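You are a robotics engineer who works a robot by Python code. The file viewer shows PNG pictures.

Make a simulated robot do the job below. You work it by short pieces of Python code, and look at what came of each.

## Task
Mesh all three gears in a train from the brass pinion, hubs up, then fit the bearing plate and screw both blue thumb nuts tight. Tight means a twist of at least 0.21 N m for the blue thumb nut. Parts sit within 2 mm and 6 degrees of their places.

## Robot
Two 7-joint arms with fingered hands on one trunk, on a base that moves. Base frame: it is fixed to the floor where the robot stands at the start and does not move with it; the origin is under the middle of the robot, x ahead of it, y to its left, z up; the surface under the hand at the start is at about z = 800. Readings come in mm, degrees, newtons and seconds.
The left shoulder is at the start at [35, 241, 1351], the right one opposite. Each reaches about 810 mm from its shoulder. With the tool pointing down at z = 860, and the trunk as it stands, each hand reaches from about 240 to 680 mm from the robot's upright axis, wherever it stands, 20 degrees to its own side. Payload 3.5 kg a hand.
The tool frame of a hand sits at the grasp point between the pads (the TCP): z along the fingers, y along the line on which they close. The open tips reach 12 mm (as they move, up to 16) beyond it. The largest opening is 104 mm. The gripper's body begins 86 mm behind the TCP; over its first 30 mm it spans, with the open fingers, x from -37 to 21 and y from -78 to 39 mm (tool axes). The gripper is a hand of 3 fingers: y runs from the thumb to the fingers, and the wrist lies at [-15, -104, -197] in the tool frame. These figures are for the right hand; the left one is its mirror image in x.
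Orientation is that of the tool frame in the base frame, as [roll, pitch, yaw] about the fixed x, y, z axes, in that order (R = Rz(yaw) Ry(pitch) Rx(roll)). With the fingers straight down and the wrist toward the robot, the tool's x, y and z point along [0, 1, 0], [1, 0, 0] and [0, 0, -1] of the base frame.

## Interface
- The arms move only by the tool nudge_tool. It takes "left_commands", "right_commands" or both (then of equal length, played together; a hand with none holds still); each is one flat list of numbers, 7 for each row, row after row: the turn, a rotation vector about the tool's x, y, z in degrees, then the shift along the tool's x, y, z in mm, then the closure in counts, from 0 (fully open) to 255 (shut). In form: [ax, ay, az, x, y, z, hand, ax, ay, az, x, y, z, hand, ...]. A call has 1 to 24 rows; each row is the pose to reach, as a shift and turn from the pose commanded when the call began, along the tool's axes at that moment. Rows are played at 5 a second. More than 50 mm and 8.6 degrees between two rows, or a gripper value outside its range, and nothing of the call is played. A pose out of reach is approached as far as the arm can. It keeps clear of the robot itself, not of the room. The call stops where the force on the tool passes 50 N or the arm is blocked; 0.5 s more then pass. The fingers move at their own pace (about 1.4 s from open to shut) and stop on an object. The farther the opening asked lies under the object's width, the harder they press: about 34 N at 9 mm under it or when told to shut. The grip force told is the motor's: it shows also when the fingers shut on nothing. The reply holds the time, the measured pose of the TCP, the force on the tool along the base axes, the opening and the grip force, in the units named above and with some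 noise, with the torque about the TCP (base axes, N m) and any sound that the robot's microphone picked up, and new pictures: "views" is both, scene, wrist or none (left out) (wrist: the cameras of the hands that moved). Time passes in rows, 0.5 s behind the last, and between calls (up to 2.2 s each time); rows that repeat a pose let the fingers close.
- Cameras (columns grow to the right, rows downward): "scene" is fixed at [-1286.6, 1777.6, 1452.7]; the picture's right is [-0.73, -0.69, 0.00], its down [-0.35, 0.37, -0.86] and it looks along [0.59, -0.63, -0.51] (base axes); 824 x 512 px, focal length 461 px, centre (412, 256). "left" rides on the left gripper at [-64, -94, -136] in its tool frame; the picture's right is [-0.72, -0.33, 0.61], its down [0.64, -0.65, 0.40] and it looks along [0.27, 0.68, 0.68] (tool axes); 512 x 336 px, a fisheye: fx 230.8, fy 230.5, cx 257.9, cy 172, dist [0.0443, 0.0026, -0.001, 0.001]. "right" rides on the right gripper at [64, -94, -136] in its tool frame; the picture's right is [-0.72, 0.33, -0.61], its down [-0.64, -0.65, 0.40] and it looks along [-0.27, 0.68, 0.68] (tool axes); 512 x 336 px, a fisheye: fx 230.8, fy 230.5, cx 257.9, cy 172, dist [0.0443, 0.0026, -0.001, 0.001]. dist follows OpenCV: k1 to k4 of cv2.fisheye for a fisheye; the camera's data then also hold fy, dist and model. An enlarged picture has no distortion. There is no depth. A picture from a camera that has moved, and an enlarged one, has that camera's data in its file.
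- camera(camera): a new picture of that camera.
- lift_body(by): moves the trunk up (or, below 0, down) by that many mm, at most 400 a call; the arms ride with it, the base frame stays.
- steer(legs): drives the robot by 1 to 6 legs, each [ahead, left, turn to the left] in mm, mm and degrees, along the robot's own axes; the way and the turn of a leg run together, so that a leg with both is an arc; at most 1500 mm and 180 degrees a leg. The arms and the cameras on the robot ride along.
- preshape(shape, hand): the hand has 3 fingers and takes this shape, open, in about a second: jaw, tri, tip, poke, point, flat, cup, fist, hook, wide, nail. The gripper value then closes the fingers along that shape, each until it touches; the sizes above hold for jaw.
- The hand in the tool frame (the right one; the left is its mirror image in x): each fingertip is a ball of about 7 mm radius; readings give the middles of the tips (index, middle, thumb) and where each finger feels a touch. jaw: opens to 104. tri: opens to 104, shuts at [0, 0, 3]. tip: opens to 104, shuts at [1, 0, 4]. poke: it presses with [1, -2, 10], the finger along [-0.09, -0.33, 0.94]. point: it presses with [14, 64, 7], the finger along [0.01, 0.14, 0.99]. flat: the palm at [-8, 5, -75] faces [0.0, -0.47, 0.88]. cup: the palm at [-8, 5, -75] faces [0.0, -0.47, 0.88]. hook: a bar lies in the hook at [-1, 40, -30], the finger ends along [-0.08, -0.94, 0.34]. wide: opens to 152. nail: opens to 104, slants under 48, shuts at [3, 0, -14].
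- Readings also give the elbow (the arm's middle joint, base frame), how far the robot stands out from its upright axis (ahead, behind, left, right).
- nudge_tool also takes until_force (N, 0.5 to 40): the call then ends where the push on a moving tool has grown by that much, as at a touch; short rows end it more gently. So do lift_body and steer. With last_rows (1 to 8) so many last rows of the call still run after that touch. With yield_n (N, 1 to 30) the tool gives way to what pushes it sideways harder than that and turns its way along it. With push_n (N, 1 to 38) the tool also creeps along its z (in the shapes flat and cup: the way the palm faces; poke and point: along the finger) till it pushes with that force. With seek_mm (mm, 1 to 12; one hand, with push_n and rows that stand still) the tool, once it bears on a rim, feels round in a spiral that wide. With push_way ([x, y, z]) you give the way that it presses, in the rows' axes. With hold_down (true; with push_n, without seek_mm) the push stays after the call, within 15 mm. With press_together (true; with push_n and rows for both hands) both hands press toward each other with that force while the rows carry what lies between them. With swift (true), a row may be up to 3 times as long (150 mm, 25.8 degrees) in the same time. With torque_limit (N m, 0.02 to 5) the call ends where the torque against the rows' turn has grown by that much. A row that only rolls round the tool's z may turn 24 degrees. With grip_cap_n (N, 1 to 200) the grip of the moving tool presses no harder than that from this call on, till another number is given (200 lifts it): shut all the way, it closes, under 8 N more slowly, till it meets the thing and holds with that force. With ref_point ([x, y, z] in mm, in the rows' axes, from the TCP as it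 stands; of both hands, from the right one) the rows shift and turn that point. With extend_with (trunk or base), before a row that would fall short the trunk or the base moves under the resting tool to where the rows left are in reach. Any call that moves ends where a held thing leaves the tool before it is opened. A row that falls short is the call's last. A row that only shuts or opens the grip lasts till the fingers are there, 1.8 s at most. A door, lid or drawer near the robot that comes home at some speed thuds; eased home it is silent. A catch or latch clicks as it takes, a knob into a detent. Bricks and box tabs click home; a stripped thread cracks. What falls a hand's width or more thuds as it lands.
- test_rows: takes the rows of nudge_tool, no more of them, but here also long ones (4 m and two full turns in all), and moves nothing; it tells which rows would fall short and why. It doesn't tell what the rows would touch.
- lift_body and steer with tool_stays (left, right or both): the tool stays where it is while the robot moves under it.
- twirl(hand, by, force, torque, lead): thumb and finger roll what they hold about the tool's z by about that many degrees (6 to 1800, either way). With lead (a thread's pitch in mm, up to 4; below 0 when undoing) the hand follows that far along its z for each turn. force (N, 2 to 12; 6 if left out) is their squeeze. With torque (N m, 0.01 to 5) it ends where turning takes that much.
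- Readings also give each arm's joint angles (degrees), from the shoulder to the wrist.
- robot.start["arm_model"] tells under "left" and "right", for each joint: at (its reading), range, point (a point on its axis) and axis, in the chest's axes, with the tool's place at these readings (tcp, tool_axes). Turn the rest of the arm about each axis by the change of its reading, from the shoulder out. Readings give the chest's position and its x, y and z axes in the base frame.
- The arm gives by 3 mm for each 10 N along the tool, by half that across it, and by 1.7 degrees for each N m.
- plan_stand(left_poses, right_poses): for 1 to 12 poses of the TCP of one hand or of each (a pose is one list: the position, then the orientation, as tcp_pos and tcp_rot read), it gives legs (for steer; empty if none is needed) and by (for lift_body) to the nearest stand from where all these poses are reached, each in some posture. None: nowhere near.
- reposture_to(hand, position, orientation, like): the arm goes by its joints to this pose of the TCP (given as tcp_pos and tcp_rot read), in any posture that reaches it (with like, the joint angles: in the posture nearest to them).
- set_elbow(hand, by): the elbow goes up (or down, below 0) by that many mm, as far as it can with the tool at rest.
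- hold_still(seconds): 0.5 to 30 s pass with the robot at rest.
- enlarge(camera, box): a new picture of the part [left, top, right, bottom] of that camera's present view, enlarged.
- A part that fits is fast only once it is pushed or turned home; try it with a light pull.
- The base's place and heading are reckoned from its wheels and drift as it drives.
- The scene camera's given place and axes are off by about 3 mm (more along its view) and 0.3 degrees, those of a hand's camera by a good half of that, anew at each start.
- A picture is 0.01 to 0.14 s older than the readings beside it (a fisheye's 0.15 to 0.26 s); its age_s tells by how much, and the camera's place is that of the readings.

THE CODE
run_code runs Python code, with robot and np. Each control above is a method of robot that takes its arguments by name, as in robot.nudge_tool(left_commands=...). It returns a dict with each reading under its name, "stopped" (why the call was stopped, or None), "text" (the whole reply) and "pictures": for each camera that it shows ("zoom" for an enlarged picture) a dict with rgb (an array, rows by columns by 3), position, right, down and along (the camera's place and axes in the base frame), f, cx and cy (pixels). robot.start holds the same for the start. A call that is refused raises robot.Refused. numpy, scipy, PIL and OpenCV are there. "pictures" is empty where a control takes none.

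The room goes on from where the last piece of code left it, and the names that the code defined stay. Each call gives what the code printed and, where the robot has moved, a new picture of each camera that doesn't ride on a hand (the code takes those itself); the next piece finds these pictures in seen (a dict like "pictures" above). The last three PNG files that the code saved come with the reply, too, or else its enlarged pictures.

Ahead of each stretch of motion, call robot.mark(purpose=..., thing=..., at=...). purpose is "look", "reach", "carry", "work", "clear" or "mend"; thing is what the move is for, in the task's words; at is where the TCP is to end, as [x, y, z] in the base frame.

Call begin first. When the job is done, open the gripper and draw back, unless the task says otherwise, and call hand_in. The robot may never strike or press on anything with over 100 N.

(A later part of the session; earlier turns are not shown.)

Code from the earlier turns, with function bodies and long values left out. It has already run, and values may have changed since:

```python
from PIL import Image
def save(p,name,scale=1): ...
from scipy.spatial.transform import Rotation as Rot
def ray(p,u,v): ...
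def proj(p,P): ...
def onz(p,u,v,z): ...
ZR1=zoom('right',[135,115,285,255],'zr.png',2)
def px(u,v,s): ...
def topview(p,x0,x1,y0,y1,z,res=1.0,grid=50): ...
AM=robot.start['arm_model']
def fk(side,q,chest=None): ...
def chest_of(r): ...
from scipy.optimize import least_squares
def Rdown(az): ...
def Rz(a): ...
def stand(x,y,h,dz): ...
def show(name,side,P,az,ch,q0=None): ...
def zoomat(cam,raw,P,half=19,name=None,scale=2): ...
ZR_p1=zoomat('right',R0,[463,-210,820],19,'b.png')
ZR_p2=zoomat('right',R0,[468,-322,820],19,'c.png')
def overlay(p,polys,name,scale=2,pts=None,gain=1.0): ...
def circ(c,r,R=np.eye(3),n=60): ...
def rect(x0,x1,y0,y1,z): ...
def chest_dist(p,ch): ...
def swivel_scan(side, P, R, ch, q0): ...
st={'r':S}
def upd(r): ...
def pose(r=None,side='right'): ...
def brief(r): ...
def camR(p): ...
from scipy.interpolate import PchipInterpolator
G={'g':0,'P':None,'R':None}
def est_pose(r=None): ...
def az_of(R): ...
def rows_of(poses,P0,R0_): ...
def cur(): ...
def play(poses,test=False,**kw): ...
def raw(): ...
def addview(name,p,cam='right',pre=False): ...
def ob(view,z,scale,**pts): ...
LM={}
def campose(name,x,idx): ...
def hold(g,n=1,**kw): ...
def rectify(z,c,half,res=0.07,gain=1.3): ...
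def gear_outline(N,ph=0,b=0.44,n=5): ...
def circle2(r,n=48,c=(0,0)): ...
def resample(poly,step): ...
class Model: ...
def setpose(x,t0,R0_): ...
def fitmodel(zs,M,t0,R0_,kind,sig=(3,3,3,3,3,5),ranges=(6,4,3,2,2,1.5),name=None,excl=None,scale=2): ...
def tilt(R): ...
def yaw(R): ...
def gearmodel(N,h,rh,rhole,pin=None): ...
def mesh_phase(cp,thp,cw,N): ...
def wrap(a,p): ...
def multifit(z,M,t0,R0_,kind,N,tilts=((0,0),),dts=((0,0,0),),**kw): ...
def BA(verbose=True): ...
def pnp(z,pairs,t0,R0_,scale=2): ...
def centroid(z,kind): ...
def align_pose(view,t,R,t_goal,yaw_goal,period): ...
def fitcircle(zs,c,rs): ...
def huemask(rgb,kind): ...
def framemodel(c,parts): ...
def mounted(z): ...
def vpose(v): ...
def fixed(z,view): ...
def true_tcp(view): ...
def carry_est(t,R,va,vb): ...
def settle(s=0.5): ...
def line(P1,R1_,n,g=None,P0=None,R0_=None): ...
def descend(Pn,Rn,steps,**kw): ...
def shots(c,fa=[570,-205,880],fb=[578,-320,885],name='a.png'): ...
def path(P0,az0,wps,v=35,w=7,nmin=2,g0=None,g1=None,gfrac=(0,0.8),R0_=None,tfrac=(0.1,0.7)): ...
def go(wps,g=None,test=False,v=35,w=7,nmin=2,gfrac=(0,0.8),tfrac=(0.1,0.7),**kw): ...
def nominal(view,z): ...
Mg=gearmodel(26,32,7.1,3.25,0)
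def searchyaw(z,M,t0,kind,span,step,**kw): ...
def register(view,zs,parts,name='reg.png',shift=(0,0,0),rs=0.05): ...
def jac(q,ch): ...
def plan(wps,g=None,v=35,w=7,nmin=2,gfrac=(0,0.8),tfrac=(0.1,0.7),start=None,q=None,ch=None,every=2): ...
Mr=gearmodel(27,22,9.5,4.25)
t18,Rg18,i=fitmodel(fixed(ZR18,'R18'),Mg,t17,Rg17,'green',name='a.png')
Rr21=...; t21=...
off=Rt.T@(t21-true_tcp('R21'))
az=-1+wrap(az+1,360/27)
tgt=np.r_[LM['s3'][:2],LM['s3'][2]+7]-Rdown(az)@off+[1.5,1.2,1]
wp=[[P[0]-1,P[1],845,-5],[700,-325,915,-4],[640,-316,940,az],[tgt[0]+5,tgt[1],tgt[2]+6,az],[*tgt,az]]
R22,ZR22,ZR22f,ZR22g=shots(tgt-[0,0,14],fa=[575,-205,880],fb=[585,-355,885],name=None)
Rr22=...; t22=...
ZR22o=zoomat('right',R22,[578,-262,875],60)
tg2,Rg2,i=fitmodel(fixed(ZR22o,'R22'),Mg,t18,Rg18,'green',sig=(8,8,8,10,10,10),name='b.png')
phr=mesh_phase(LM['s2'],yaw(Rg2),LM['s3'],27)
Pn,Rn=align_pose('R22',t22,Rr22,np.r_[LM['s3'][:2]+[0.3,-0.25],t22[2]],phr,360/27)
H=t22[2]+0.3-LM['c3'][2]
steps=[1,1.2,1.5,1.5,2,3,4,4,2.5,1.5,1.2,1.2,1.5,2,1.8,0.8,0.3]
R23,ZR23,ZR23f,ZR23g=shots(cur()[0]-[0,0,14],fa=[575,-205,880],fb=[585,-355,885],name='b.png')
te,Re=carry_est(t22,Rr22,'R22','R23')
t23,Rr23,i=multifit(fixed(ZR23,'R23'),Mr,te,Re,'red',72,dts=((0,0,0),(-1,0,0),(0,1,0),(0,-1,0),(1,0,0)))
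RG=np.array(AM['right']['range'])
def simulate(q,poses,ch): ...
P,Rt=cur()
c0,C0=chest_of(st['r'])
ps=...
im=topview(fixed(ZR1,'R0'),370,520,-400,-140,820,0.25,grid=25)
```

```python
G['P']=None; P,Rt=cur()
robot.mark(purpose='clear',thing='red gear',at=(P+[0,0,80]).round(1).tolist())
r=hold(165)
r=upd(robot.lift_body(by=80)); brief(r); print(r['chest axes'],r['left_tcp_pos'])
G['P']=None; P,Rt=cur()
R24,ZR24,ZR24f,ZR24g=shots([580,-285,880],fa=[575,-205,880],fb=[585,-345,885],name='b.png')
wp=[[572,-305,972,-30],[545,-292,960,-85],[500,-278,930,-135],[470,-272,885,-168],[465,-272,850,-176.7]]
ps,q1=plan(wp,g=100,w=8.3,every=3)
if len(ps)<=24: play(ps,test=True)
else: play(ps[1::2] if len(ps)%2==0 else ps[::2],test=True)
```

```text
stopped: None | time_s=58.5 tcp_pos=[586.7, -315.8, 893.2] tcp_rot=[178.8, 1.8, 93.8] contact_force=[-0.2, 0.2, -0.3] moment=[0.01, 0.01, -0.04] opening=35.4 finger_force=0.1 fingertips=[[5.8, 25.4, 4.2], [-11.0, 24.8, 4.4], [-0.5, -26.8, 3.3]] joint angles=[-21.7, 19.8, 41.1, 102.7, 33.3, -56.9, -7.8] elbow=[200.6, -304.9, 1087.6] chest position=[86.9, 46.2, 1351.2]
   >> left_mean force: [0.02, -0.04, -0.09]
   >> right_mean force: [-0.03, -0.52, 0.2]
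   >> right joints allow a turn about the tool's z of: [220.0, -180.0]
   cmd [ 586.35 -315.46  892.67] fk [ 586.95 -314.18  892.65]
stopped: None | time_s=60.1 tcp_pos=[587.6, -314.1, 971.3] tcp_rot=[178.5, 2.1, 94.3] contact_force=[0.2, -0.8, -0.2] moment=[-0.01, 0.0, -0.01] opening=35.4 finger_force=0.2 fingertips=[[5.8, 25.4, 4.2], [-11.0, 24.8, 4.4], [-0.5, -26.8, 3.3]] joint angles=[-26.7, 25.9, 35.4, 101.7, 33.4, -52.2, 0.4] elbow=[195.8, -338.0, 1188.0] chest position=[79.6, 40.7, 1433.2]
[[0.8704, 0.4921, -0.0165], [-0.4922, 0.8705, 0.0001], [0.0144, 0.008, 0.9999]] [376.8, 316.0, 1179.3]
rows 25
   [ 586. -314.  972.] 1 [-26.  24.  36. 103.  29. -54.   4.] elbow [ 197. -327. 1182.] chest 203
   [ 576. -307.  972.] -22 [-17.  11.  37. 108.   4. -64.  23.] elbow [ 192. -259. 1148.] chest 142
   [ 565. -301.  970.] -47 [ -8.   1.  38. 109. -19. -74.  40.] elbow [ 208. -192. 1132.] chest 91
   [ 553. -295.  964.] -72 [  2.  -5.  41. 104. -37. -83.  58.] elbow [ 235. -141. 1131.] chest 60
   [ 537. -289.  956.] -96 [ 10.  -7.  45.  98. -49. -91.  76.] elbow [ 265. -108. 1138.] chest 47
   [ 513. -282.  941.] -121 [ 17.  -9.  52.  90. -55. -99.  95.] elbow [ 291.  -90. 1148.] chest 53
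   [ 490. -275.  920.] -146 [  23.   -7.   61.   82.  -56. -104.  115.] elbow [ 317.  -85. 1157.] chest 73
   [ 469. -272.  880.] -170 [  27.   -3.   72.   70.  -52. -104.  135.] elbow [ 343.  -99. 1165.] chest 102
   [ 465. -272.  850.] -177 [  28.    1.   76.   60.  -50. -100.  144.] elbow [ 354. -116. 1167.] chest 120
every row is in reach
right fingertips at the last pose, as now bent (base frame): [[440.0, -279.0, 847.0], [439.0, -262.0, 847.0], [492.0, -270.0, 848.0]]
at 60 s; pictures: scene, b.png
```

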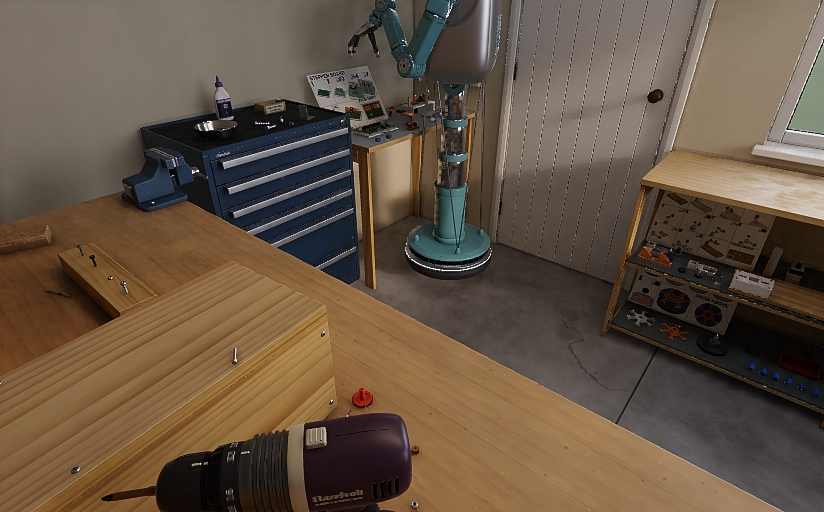

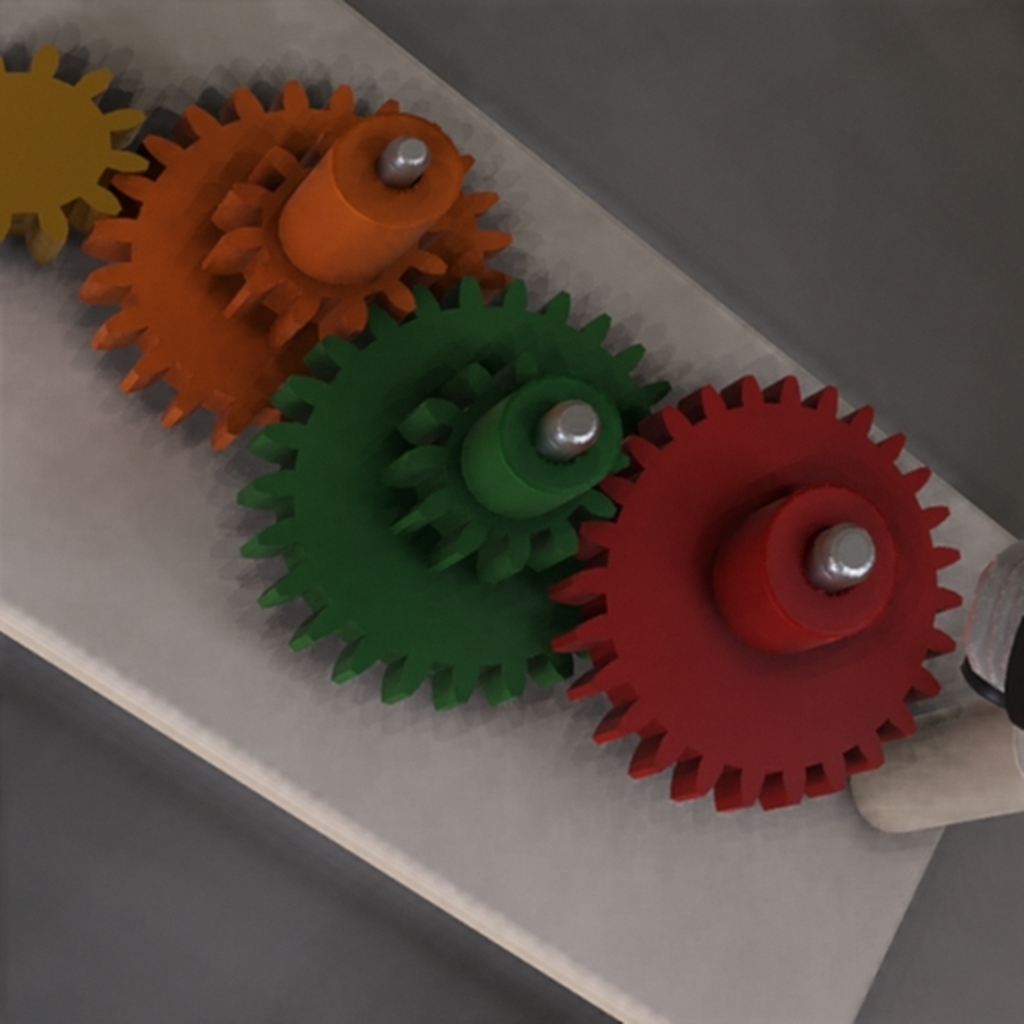

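```python
P,Rt=cur(); a0=az_of(Rt); a1=-176.7
sp=np.array([4,7]+[8.4]*19+[6.6,3.2,0.9]); u=np.cumsum(sp)/sp.sum(); print((a0-a1)/sp.sum()*8.4)
key_u=[0,0.19,0.49,0.77,0.93,1]; key_p=np.array([P,[574,-306,972],[548,-293,960],[502,-279,925],[472,-273,880],[465,-272,862]])
f=PchipInterpolator(key_u,key_p,axis=0); rv=Rot.from_matrix(Rdown(a0).T@Rt).as_rotvec()
ps=[(f(x),Rdown(a0+(a1-a0)*x)@Rot.from_rotvec(rv*max(0,1-x/0.6)).as_matrix(),165+(105-165)*np.clip((x-0.3)/0.5,0,1)) for x in u]
o=simulate(st['r']['right_joint angles'],ps,chest_of(st['r'])); print([np.round(el).tolist() for q,el in o[::4]],np.round(o[-1][0]))
t=play(ps,test=True)
if 'every row is in reach' in t['text']:
    robot.mark(purpose='reach',thing='bearing plate',at=[465,-272,862])
    r=play(ps)
    R25=raw(); save(R25,'a.png',2)
```

```text
8.388647634311866
[[197.0, -326.0, 1181.0], [199.0, -234.0, 1140.0], [230.0, -155.0, 1130.0], [269.0, -108.0, 1139.0], [305.0, -89.0, 1152.0], [339.0, -99.0, 1163.0]] [  28.   -1.   75.   64.  -50. -102.  142.]
every row is in reach
right fingertips at the last pose, as now bent (base frame): [[440.0, -279.0, 859.0], [439.0, -262.0, 859.0], [492.0, -270.0, 860.0]]
stopped: None | time_s=65.1 tcp_pos=[465.1, -272.8, 862.7] tcp_rot=[179.8, 0.0, -86.7] contact_force=[-0.9, -1.6, 0.8] moment=[0.02, 0.01, -0.02] opening=60.7 finger_force=0.0 fingertips=[[5.8, 37.3, 4.3], [-11.6, 37.0, 3.3], [-0.6, -38.6, 3.0]] joint angles=[19.6, 2.5, 61.1, 64.8, -34.3, -109.0, 148.8] elbow=[330.7, -137.1, 1148.7] chest position=[79.1, 41.0, 1431.2]
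   >> right joints allow a turn about the tool's z of: [80.0, -360.0]
   cmd [ 465. -272.  862.] fk [ 463.98 -271.99  862.9 ]
at 65 s; pictures: scene, a.png
```

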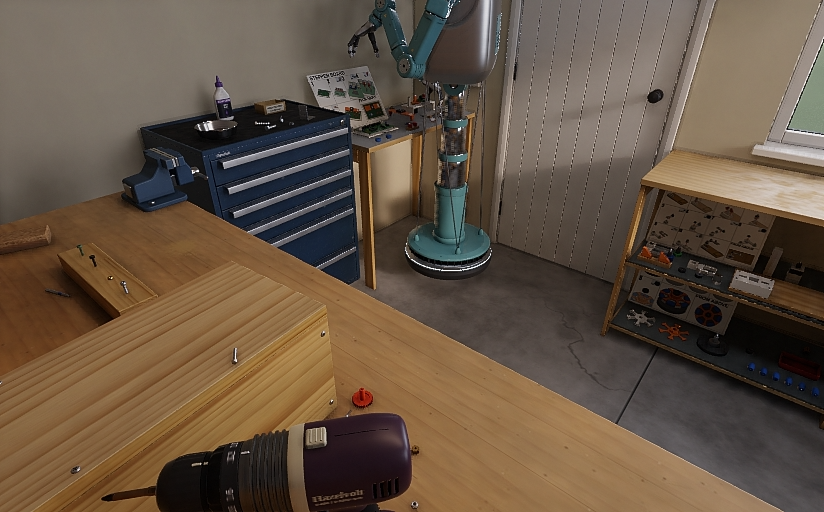

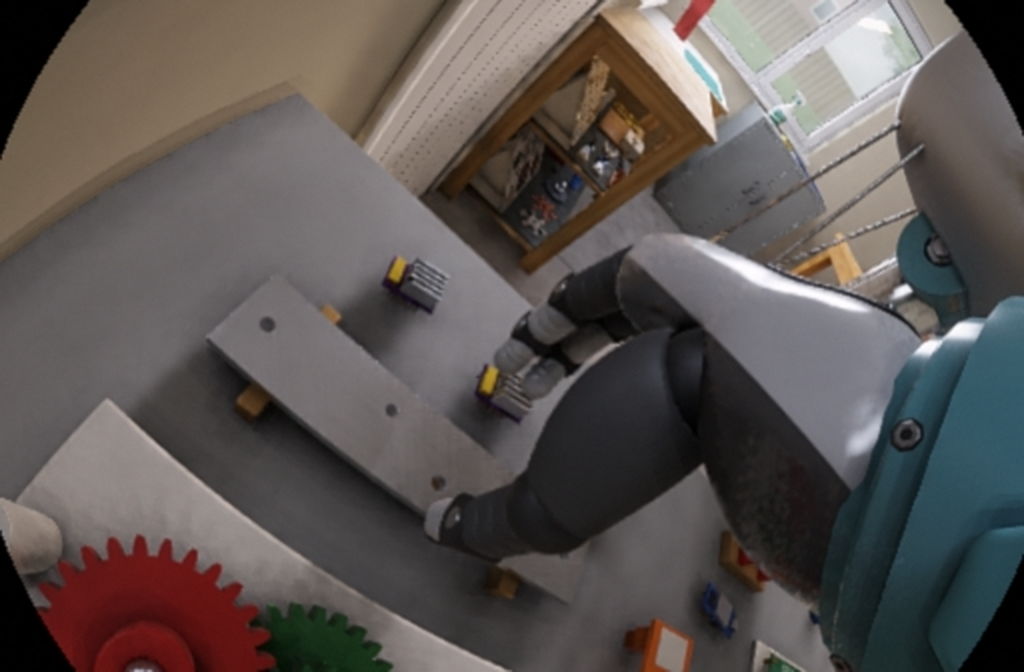

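```python
zt=LM['hA'][2]; z1=fixed(ZR_p1,'R0'); z2=fixed(ZR_p2,'R0')
pc=(LM['hA']+LM['hB'])/2; d=LM['hA']-LM['hB']; pyaw=np.degrees(np.arctan2(d[1],d[0]))-90; Rp=Rz(pyaw); print(pc,pyaw)
loc=lambda X:(Rp.T@(X-pc))
for n,z_,a in [('c1',z1,(283,97)),('c2',z1,(19,405)),('c3',z2,(924,537)),('c4',z2,(799,863))]: print(n,loc(onz(z_,*px(*a,2),zt)))
for k in('hA','h1','h2','h3','hB'): print(k,loc(LM[k]))
fc=(LM['postA']+LM['postB'])/2; d=LM['postA']-LM['postB']; fyaw=np.degrees(np.arctan2(d[1],d[0]))-90; print(fc,fyaw)
for k in('postB','s3','s2','s1','postA'): print(k,Rz(fyaw+180).T@(LM[k]-fc))
c2=onz(z1,*px(19,405,2),zt)
for th in (4,5,6,7,8): print(th,(proj(z1,c2-[0,0,th])+.5)*2-.5)
ZR25a=zoomat('right',R25,[470,-345,818],55,'a.png'); ZR25b=zoomat('right',R25,[465,-275,818],50,'b.png'); ZR25c=zoomat('right',R25,[470,-185,818],35,'c.png')
```

```text
[ 464.91 -272.29  820.15] 3.2589211555425663
c1 [ 21.8  103.65   0.  ]
c2 [-22.12 103.54   0.  ]
c3 [  21.46 -103.5     0.  ]
c4 [ -21.94 -103.93    0.  ]
hA [-0.   89.83  0.  ]
h1 [-1.12 48.09 -0.  ]
h2 [6.99 9.79 0.  ]
h3 [ -7.27 -25.62  -0.  ]
hB [ -0.   -89.83  -0.  ]
[ 579.88 -270.    894.43] 3.1709028426637786
postB [ 0.   89.99  0.  ]
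s3 [-0.92 47.72  5.14]
s2 [7.29 9.49 5.08]
s1 [ -6.9  -25.8    5.03]
postA [ -0.   -89.99  -0.  ]
4 [  9.52 418.69]
5 [  7.17 422.09]
6 [  4.83 425.47]
7 [  2.5  428.84]
8 [  0.18 432.2 ]
at 65 s; pictures: a.png, b.png, c.png
```

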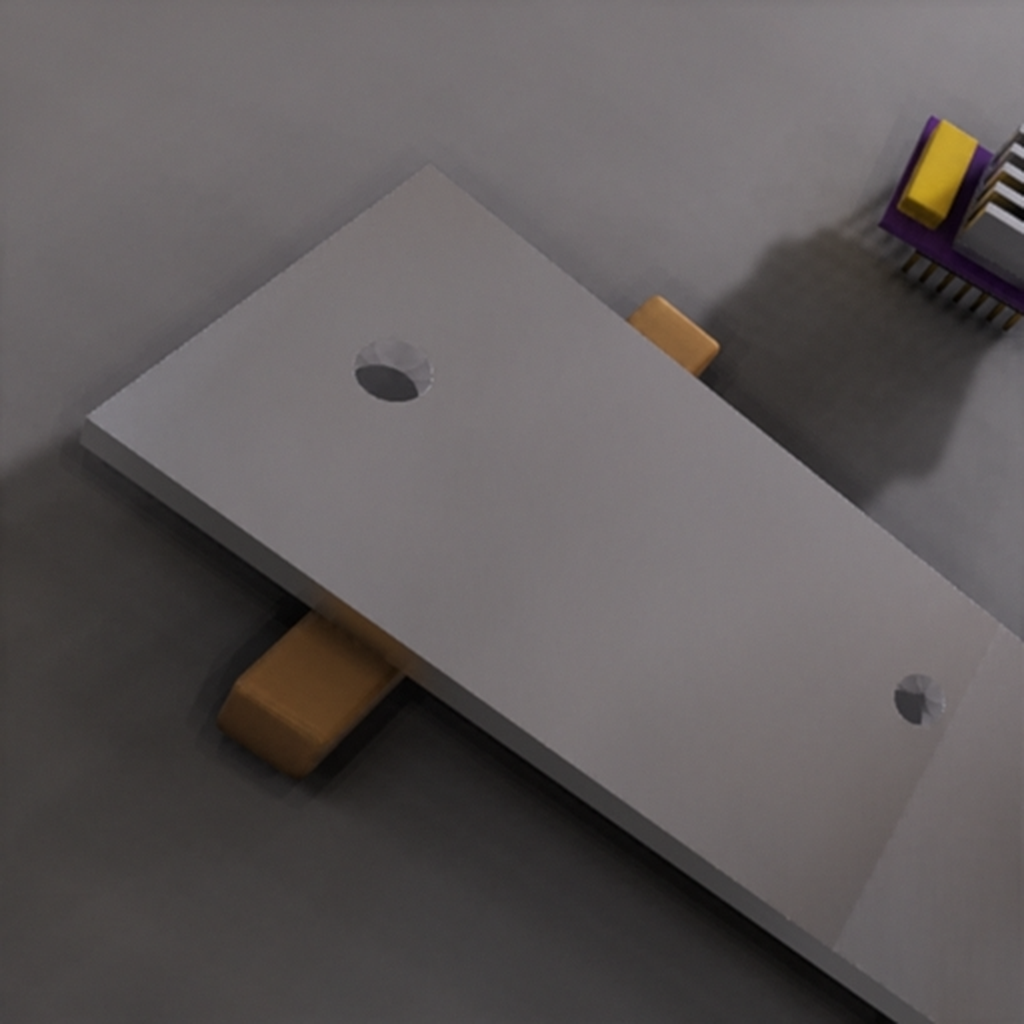

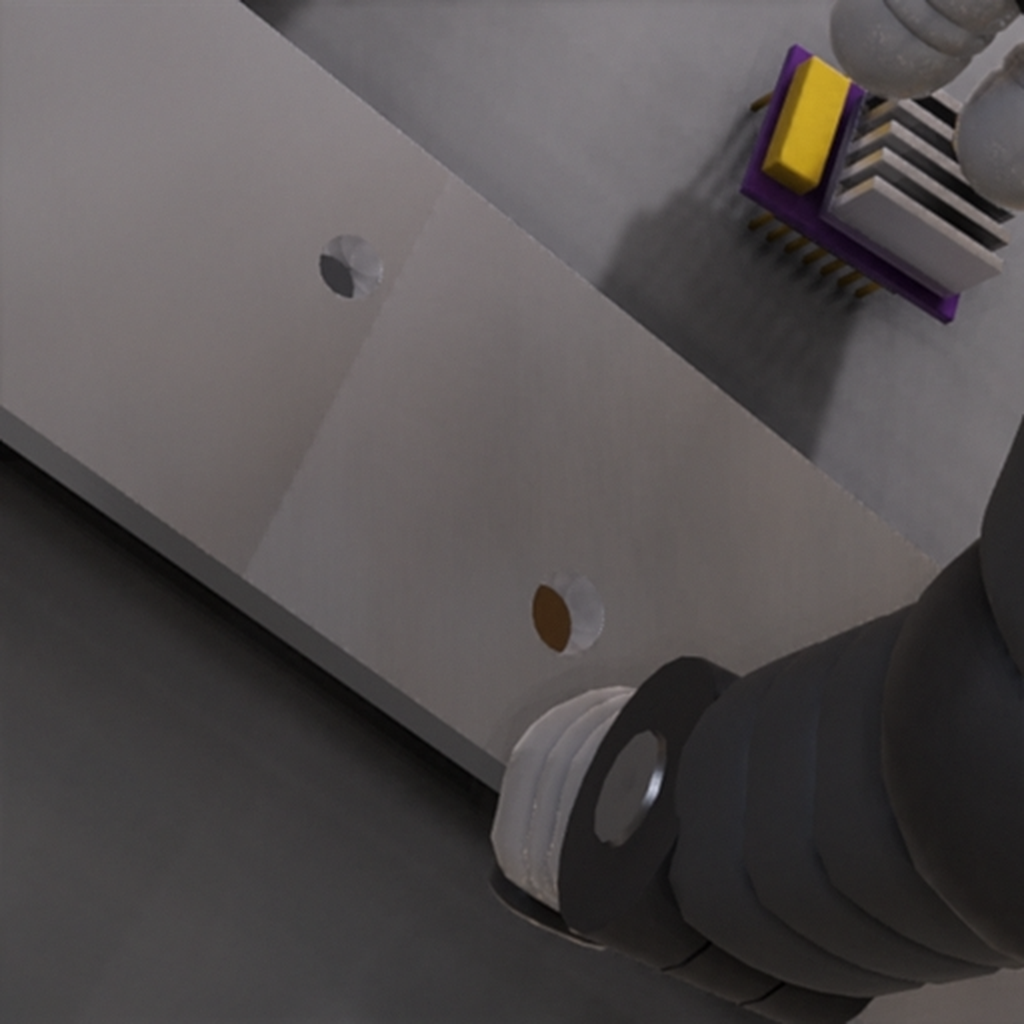

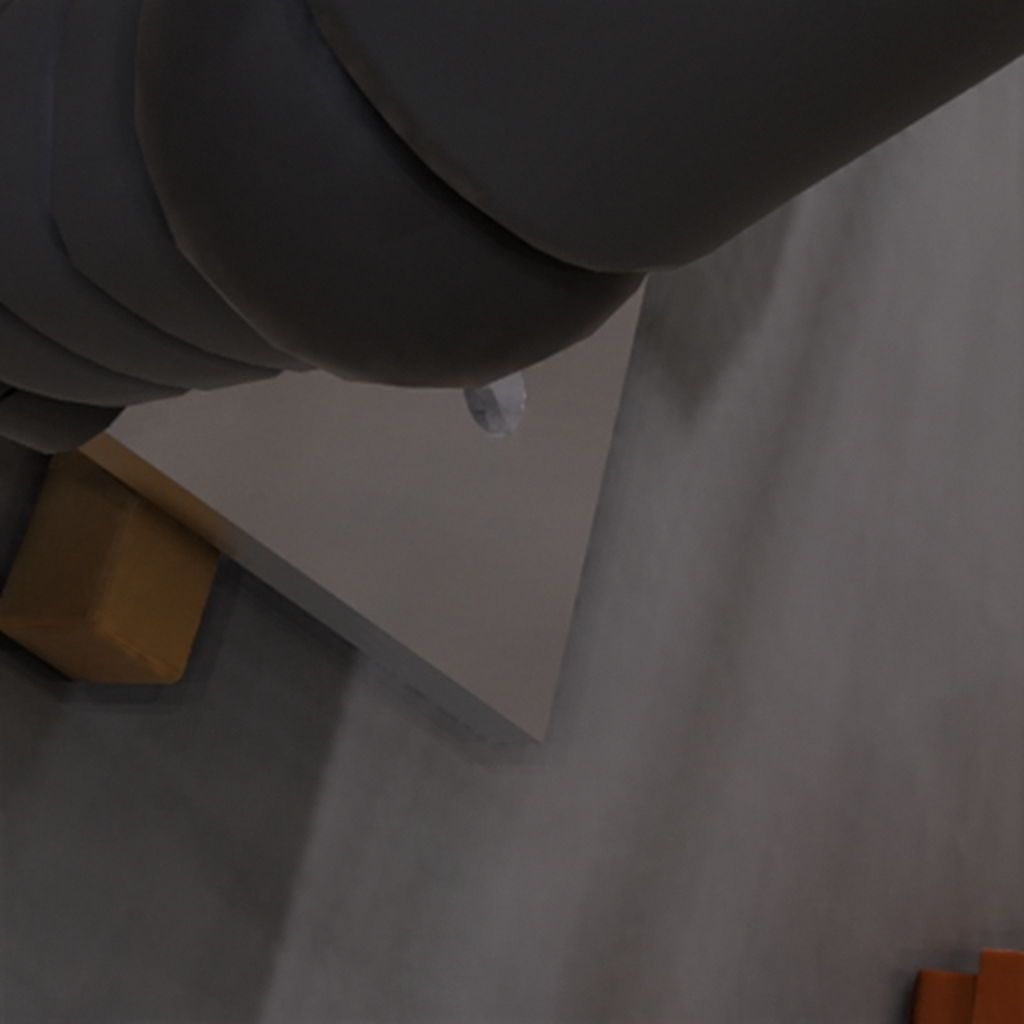

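```python
HOL=dict(hA=((0,90),3.4),h1=((-1.0,47.9),4.35),h2=((7.15,9.6),3.35),h3=((-7.1,-25.7),2.85),hB=((0,-90),3.4))
Mpl=Model([(np.array([[22,104],[-22,104],[-22,-104],[22,-104.]]),-6,0,True)],[(circle2(r_,24,c),0) for c,r_ in HOL.values()],step=1.2)
def pnpm(obs,t0,R0_):
    def f(x):
        t,R=setpose(x,t0,R0_); out=[]
        for z,X,uv in obs:
            o,d=ray(z,*px(*uv,2)); D=R@np.array(X,float)+t-o; out.append(D-d*(D@d))
        return np.concatenate(out)
    s=least_squares(f,np.zeros(6),loss='soft_l1',f_scale=0.3); print('pnp res mm',np.linalg.norm(s.fun.reshape(-1,3),axis=1).round(2)); return setpose(s.x,t0,R0_)
H3=lambda k:(*HOL[k][0],0)
nominal('R25',R25); za,zb,zc=[fixed(z,'R25') for z in (ZR25a,ZR25b,ZR25c)]
tp,Rpl=pnpm([(za,H3('hB'),(394,370)),(za,H3('h3'),(920,699)),(zb,H3('h2'),(568,612)),(za,(22,-104,0),(88,418)),(za,(-22,-104,0),(430,163)),(zc,(22,104,0),(543,742)),(zc,H3('hA'),(495,397))],pc,Rp)
print(tp,tilt(Rpl),yaw(Rpl))
tp,Rpl,i=fitmodel([za,zb,zc],Mpl,tp,Rpl,'frame',ranges=(2,1.5,1.5),name='a.png',scale=1); print(tp,tilt(Rpl),yaw(Rpl),i)
P,Rt=cur(); print('in tool',Rt.T@(tp-true_tcp('R25')),true_tcp('R25')-P)
print('driver corner',onz(zb,*px(742,190,2),810),onz(zb,*px(875,178,2),822),onz(zb,*px(1000,262,2),822))
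```

```text
pnp res mm [0.09 0.12 0.06 0.15 0.13 0.26 0.55]
[ 468.3  -276.6   819.62] [0.24 0.44] 2.6096134879060116
[ 468.18 -276.86  819.39] [0.25 0.26] 2.5677194935143985 {'n': 576, 'med': 0.03714062129969934, 'score': 469.9422579300108}
in tool [ 5.69 -3.05 43.06] [-0.19  0.64  0.45]
driver corner [ 417.46 -270.79  810.  ] [ 412.74 -261.79  822.  ] [ 409.2  -242.95  822.  ]
at 65 s; pictures: a.png
```

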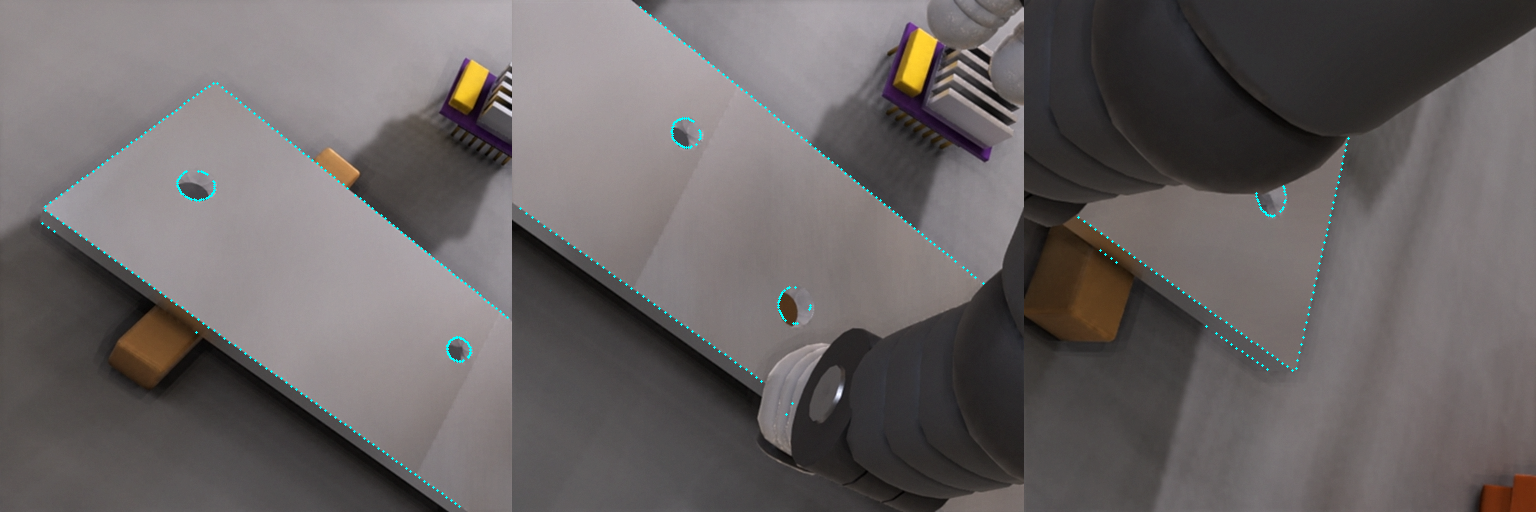

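```python
CAMOFF=np.array([61.8,-92.0,-135.4])
it=Rt.T@(tp-true_tcp('R25')); print(it)
tgt=P+Rt@(it-np.array([-1,-0.7,0])); tgt[2]=820.2; print(tgt)
robot.mark(purpose='reach',thing='bearing plate',at=tgt.round(1).tolist())
r=go([[tgt[0],tgt[1],842,-176.8],[*tgt,-176.8]],v=9,until_force=5)
R26=raw(); nominal('R26',R26)
def plateshots(R_,t,R):
    return [zoomat('right',R_,t+R@np.array(c),h) for c,h in [((0,-82,0),60),((0,-15,0),55),((8,90,0),35)]]
Z26=plateshots(R26,tp,Rpl); zs=[fixed(z,'R26') for z in Z26]
def fitplate(zs,t,R,name='a.png',dts=((0,0,0),(1.5,0,0),(-1.5,0,0),(0,1.5,0),(0,-1.5,0),(0,0,1.5),(0,0,-1.5)),tls=((0,0,0),)):
    c=[fitmodel(zs,Mpl,t+np.array(d),Rot.from_rotvec(np.radians(a)).as_matrix()@R,'frame',ranges=(10,7,5,3,2),sig=(5,5,5,3,3,3)) for d in dts for a in tls]
    b=max(c,key=lambda b:b[2]['score']); return fitmodel(zs,Mpl,b[0],b[1],'frame',ranges=(3,2,1.5,1.5),sig=(8,8,8,8,8,8),name=name,scale=1)
tp26,Rp26,i=fitplate(zs,tp,Rz(3.2)); print(tp26,tilt(Rp26),yaw(Rp26),i); print('in tool',cur()[1].T@(tp26-true_tcp('R26')))
save(Z26[1],'b.png',2)
```

```text
[ 3.49 -1.35 43.06]
[ 465.9  -276.45  820.2 ]
rows 8
stopped: None | time_s=67.5 tcp_pos=[465.4, -275.0, 822.2] tcp_rot=[179.7, 0.0, -87.1] contact_force=[0.9, 0.0, 0.2] moment=[0.01, -0.01, 0.02] opening=60.7 finger_force=0.1 fingertips=[[5.8, 37.3, 4.3], [-11.6, 37.0, 3.3], [-0.6, -38.6, 3.0]] joint angles=[21.3, 7.5, 62.6, 48.7, -33.0, -99.1, 153.8] elbow=[347.4, -156.9, 1159.6] chest position=[79.2, 41.1, 1431.2]
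   >> right joints allow a turn about the tool's z of: [50.0, -360.0]
   cmd [ 465.9  -276.45  820.2 ] fk [ 464.62 -275.53  821.6 ]
[ 468.32 -276.4   819.2 ] [ 0.06 -0.01] 3.301112357377877 {'n': 484, 'med': 0.06083558847950631, 'score': 367.0454283925429}
in tool [-2.67 -2.03  1.05]
at 67 s; pictures: scene, a.png, b.png
```

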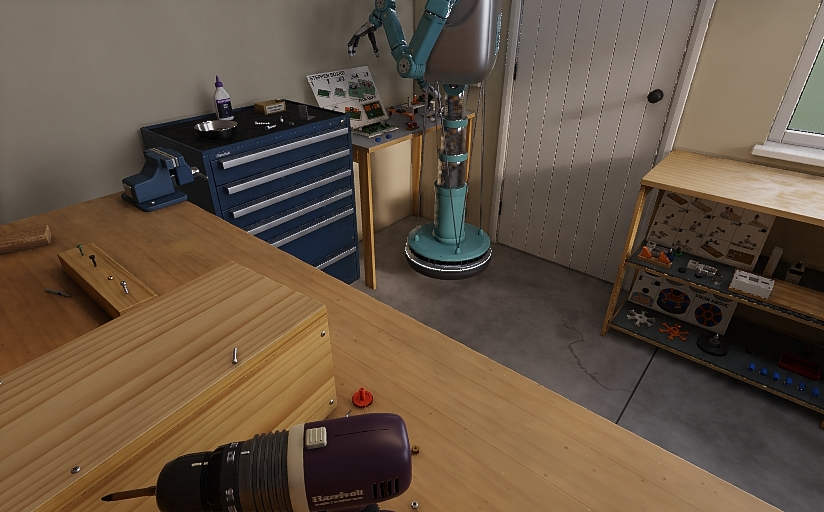

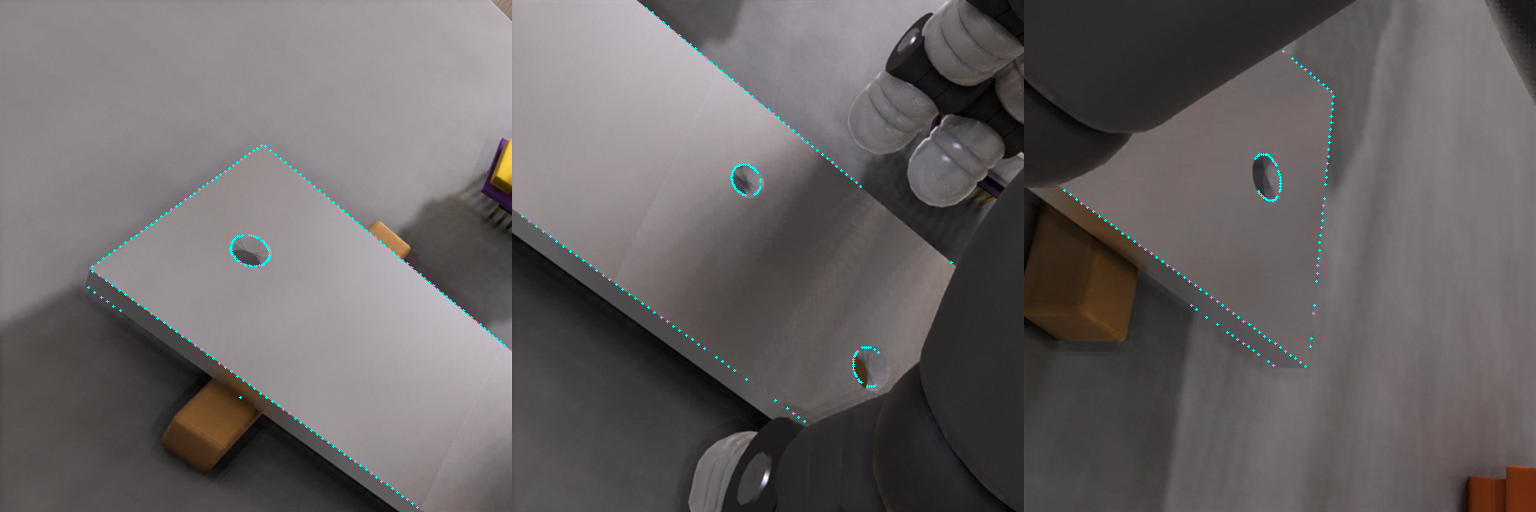

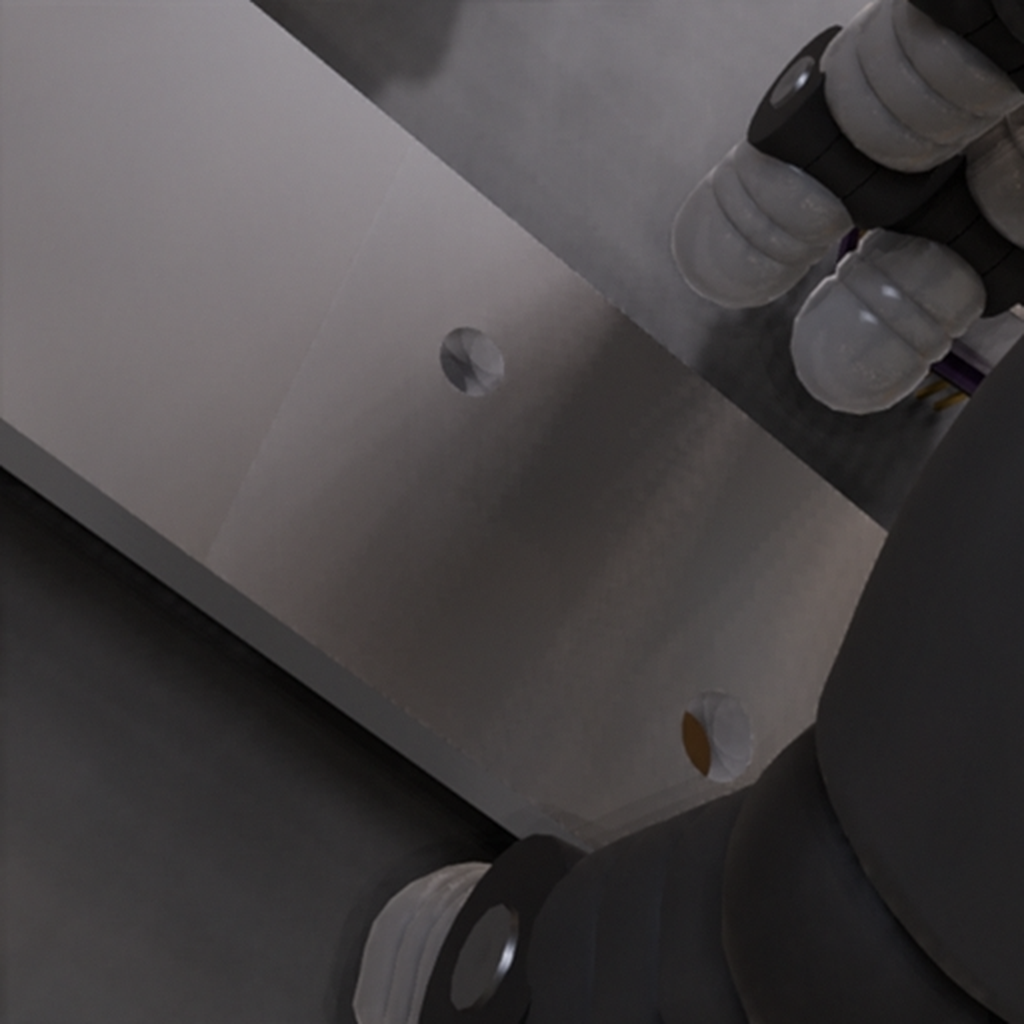

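```python
P,Rt=cur(); Pn=P+Rt@np.array([-0.8,-0.8,1.1])
robot.mark(purpose='reach',thing='bearing plate',at=Pn.round(1).tolist())
r=play([(Pn,Rt,105),(Pn,Rt,255)],grip_cap_n=14)
R27=raw(); nominal('R27',R27); Z27=plateshots(R27,tp,Rpl); zs=[fixed(z,'R27') for z in Z27]
tp27,Rp27,i=fitplate(zs,tp26,Rp26); print(tp27,tilt(Rp27),yaw(Rp27),i); print('in tool',cur()[1].T@(tp27-true_tcp('R27')))
save(Z27[1],'b.png',2)
```

```text
stopped: None | time_s=69.3 tcp_pos=[465.6, -275.0, 820.2] tcp_rot=[179.7, 0.0, -87.1] contact_force=[0.6, -0.6, -0.4] moment=[0.0, 0.03, -0.02] opening=38.9 finger_force=13.9 fingertips=[[5.9, 23.7, 4.3], [-11.4, 23.9, 3.8], [0.4, -28.5, 3.6]] joint angles=[21.5, 7.8, 62.6, 47.8, -33.1, -98.6, 154.2] elbow=[347.8, -161.1, 1159.2] chest position=[79.3, 41.0, 1431.2]
   >> right_touch: [[6.8, 20.6, 3.0], [-11.7, 20.1, 4.1], [0.2, -23.4, 2.7]]
   >> right joints allow a turn about the tool's z of: [40.0, -360.0]
   cmd [ 466.66 -275.6   819.1 ] fk [ 465.33 -275.74  820.14]
[ 469.09 -276.34  820.6 ] [0.05 0.12] 2.8618155402186565 {'n': 478, 'med': 0.15480470119785006, 'score': 361.56470621872495}
in tool [-1.06 -1.51 -0.84]
at 69 s; pictures: scene, a.png, b.png
```

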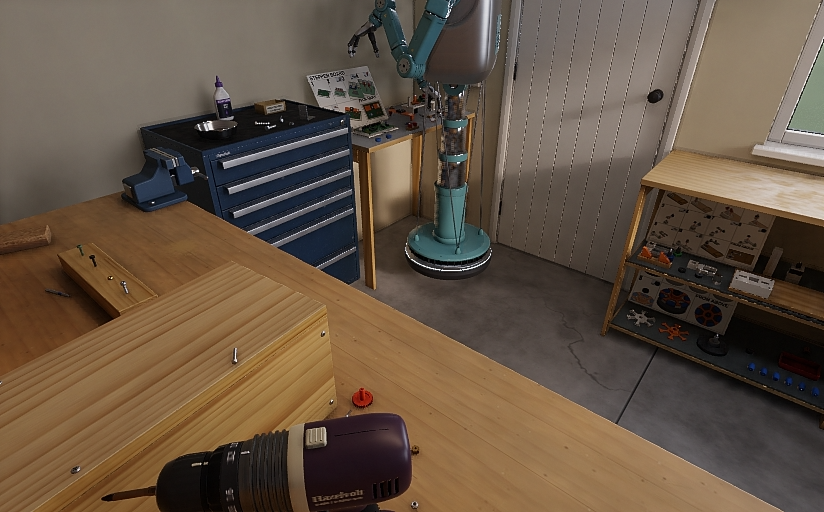

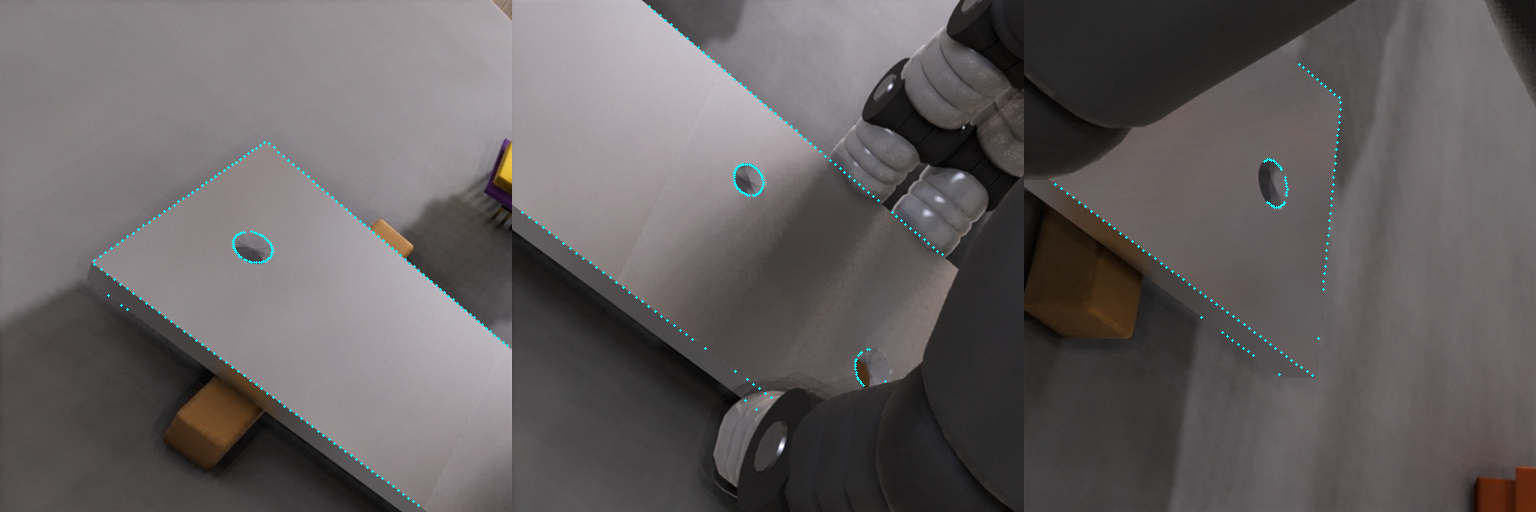

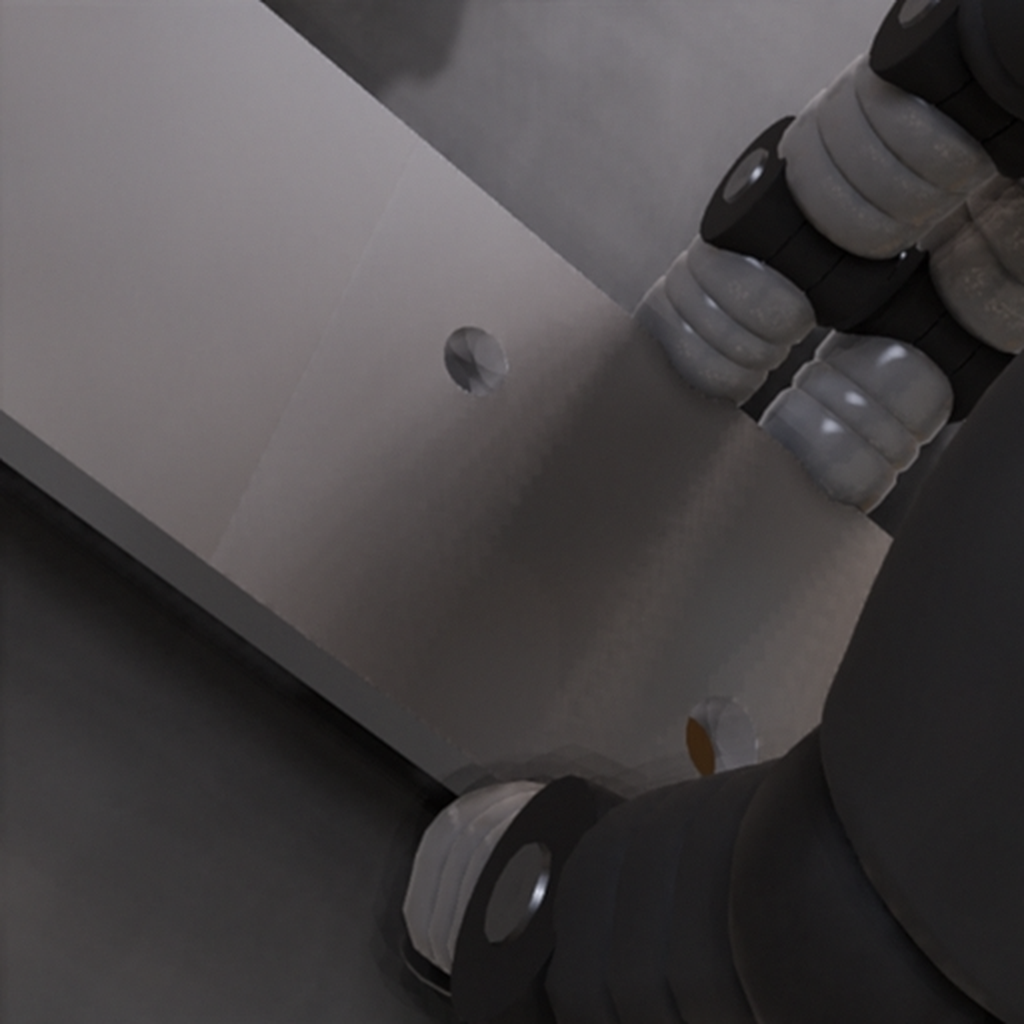

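```python
P,Rt=cur()
robot.mark(purpose='carry',thing='bearing plate',at=[580,-270,932])
r=play([(P+[0,0,z],Rt,255) for z in (3,10,21,33,42,46,47)])
R28=raw(); nominal('R28',R28); te,Re=carry_est(tp27,Rp27,'R27','R28'); Z28=plateshots(R28,te,Re); zs=[fixed(z,'R28') for z in Z28]
tp28,Rp28,i=fitplate(zs,te,Re,dts=((0,0,0),(0,0,-1.5),(0,0,1.5)),tls=((0,0,0),(1.5,0,0),(-1.5,0,0))); print(tp28,tilt(Rp28),yaw(Rp28),i); print('in tool',cur()[1].T@(tp28-true_tcp('R28')))
P,Rt=cur(); a0=az_of(Rt); a1=a0+180+(fyaw-yaw(Rp28))
sp=np.array([2.5,5.5,7.8]+[8.45]*18+[6.8,3.6,1.3]); u=np.cumsum(sp)/sp.sum(); print(a0,a1,(a1-a0)/sp.sum()*8.45)
f=PchipInterpolator([0,0.13,0.3,0.55,0.85,1],np.array([P,[474,-275,915],[503,-279,946],[548,-284,955],[576,-273,944],[582,-269,932]]),axis=0)
ps=[(f(x),Rdown(a0+(a1-a0)*x),255) for x in u]
o=simulate(st['r']['right_joint angles'],ps,chest_of(st['r']))
for (q,el),p in list(zip(o,ps))[1::3]: print(np.round(p[0]),round(az_of(p[1])),np.round(q),np.round(el))
t=play(ps,test=True)
```

```text
stopped: None | time_s=71.2 tcp_pos=[467.1, -276.0, 867.4] tcp_rot=[179.7, 0.0, -87.1] contact_force=[-0.3, 0.2, -1.3] moment=[0.02, -0.05, 0.0] opening=38.2 finger_force=14.0 fingertips=[[5.9, 23.7, 4.3], [-11.4, 23.9, 3.8], [0.4, -28.5, 3.6]] joint angles=[19.0, 3.3, 59.9, 65.3, -32.6, -110.4, 149.3] elbow=[330.1, -144.7, 1153.4] chest position=[79.2, 40.9, 1431.2]
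   >> right_touch: [[5.9, 19.9, 2.8], [-10.9, 20.3, 3.8], [0.2, -24.1, 2.7]]
   >> right joints allow a turn about the tool's z of: [80.0, -360.0]
   cmd [ 466.66 -275.6   866.1 ] fk [ 465.39 -274.67  867.19]
[ 468.32 -277.24  867.07] [-0.02  1.52] 2.866500628027922 {'n': 550, 'med': 0.09968931671383228, 'score': 390.2638789338108}
in tool [-1.15 -1.75 -0.91]
-176.8 3.5044022146358453 8.483141418227577
[ 468. -275.  886.] -169 [  17.    1.   55.   73.  -34. -113.  142.] [ 315. -137. 1146.]
[ 481. -276.  928.] -144 [  12.   -3.   47.   87.  -42. -114.  119.] [ 287. -126. 1138.]
[ 507. -280.  947.] -119 [   6.   -1.   37.   94.  -40. -109.  102.] [ 266. -146. 1132.]
[ 535. -283.  954.] -93 [  -0.    3.   30.  100.  -34. -100.   86.] [ 246. -177. 1130.]
[ 555. -283.  954.] -68 [ -8.   8.  26. 104. -24. -88.  72.] [ 223. -218. 1134.]
[ 569. -277.  949.] -42 [-16.  15.  24. 106. -10. -74.  57.] [ 205. -266. 1148.]
[ 578. -272.  942.] -17 [-24.  25.  21. 104.   8. -57.  41.] [ 204. -323. 1177.]
[ 582. -269.  933.] 2 [-29.  36.  17.  99.  24. -43.  28.] [ 222. -367. 1211.]
right hand would fall short: row 24 (row 24: joint 7 at its end (1 is at the shoulder); short by 2.0 mm and 146.0 degrees; another posture of the arm reaches the last pose; with extend_with the robot looks for a place from which the rows are in reach)
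right fingertips at the last pose, as now bent (base frame): [[605.0, -262.0, 929.0], [606.0, -279.0, 929.0], [553.0, -271.0, 930.0]]
at 71 s; pictures: scene, a.png
```

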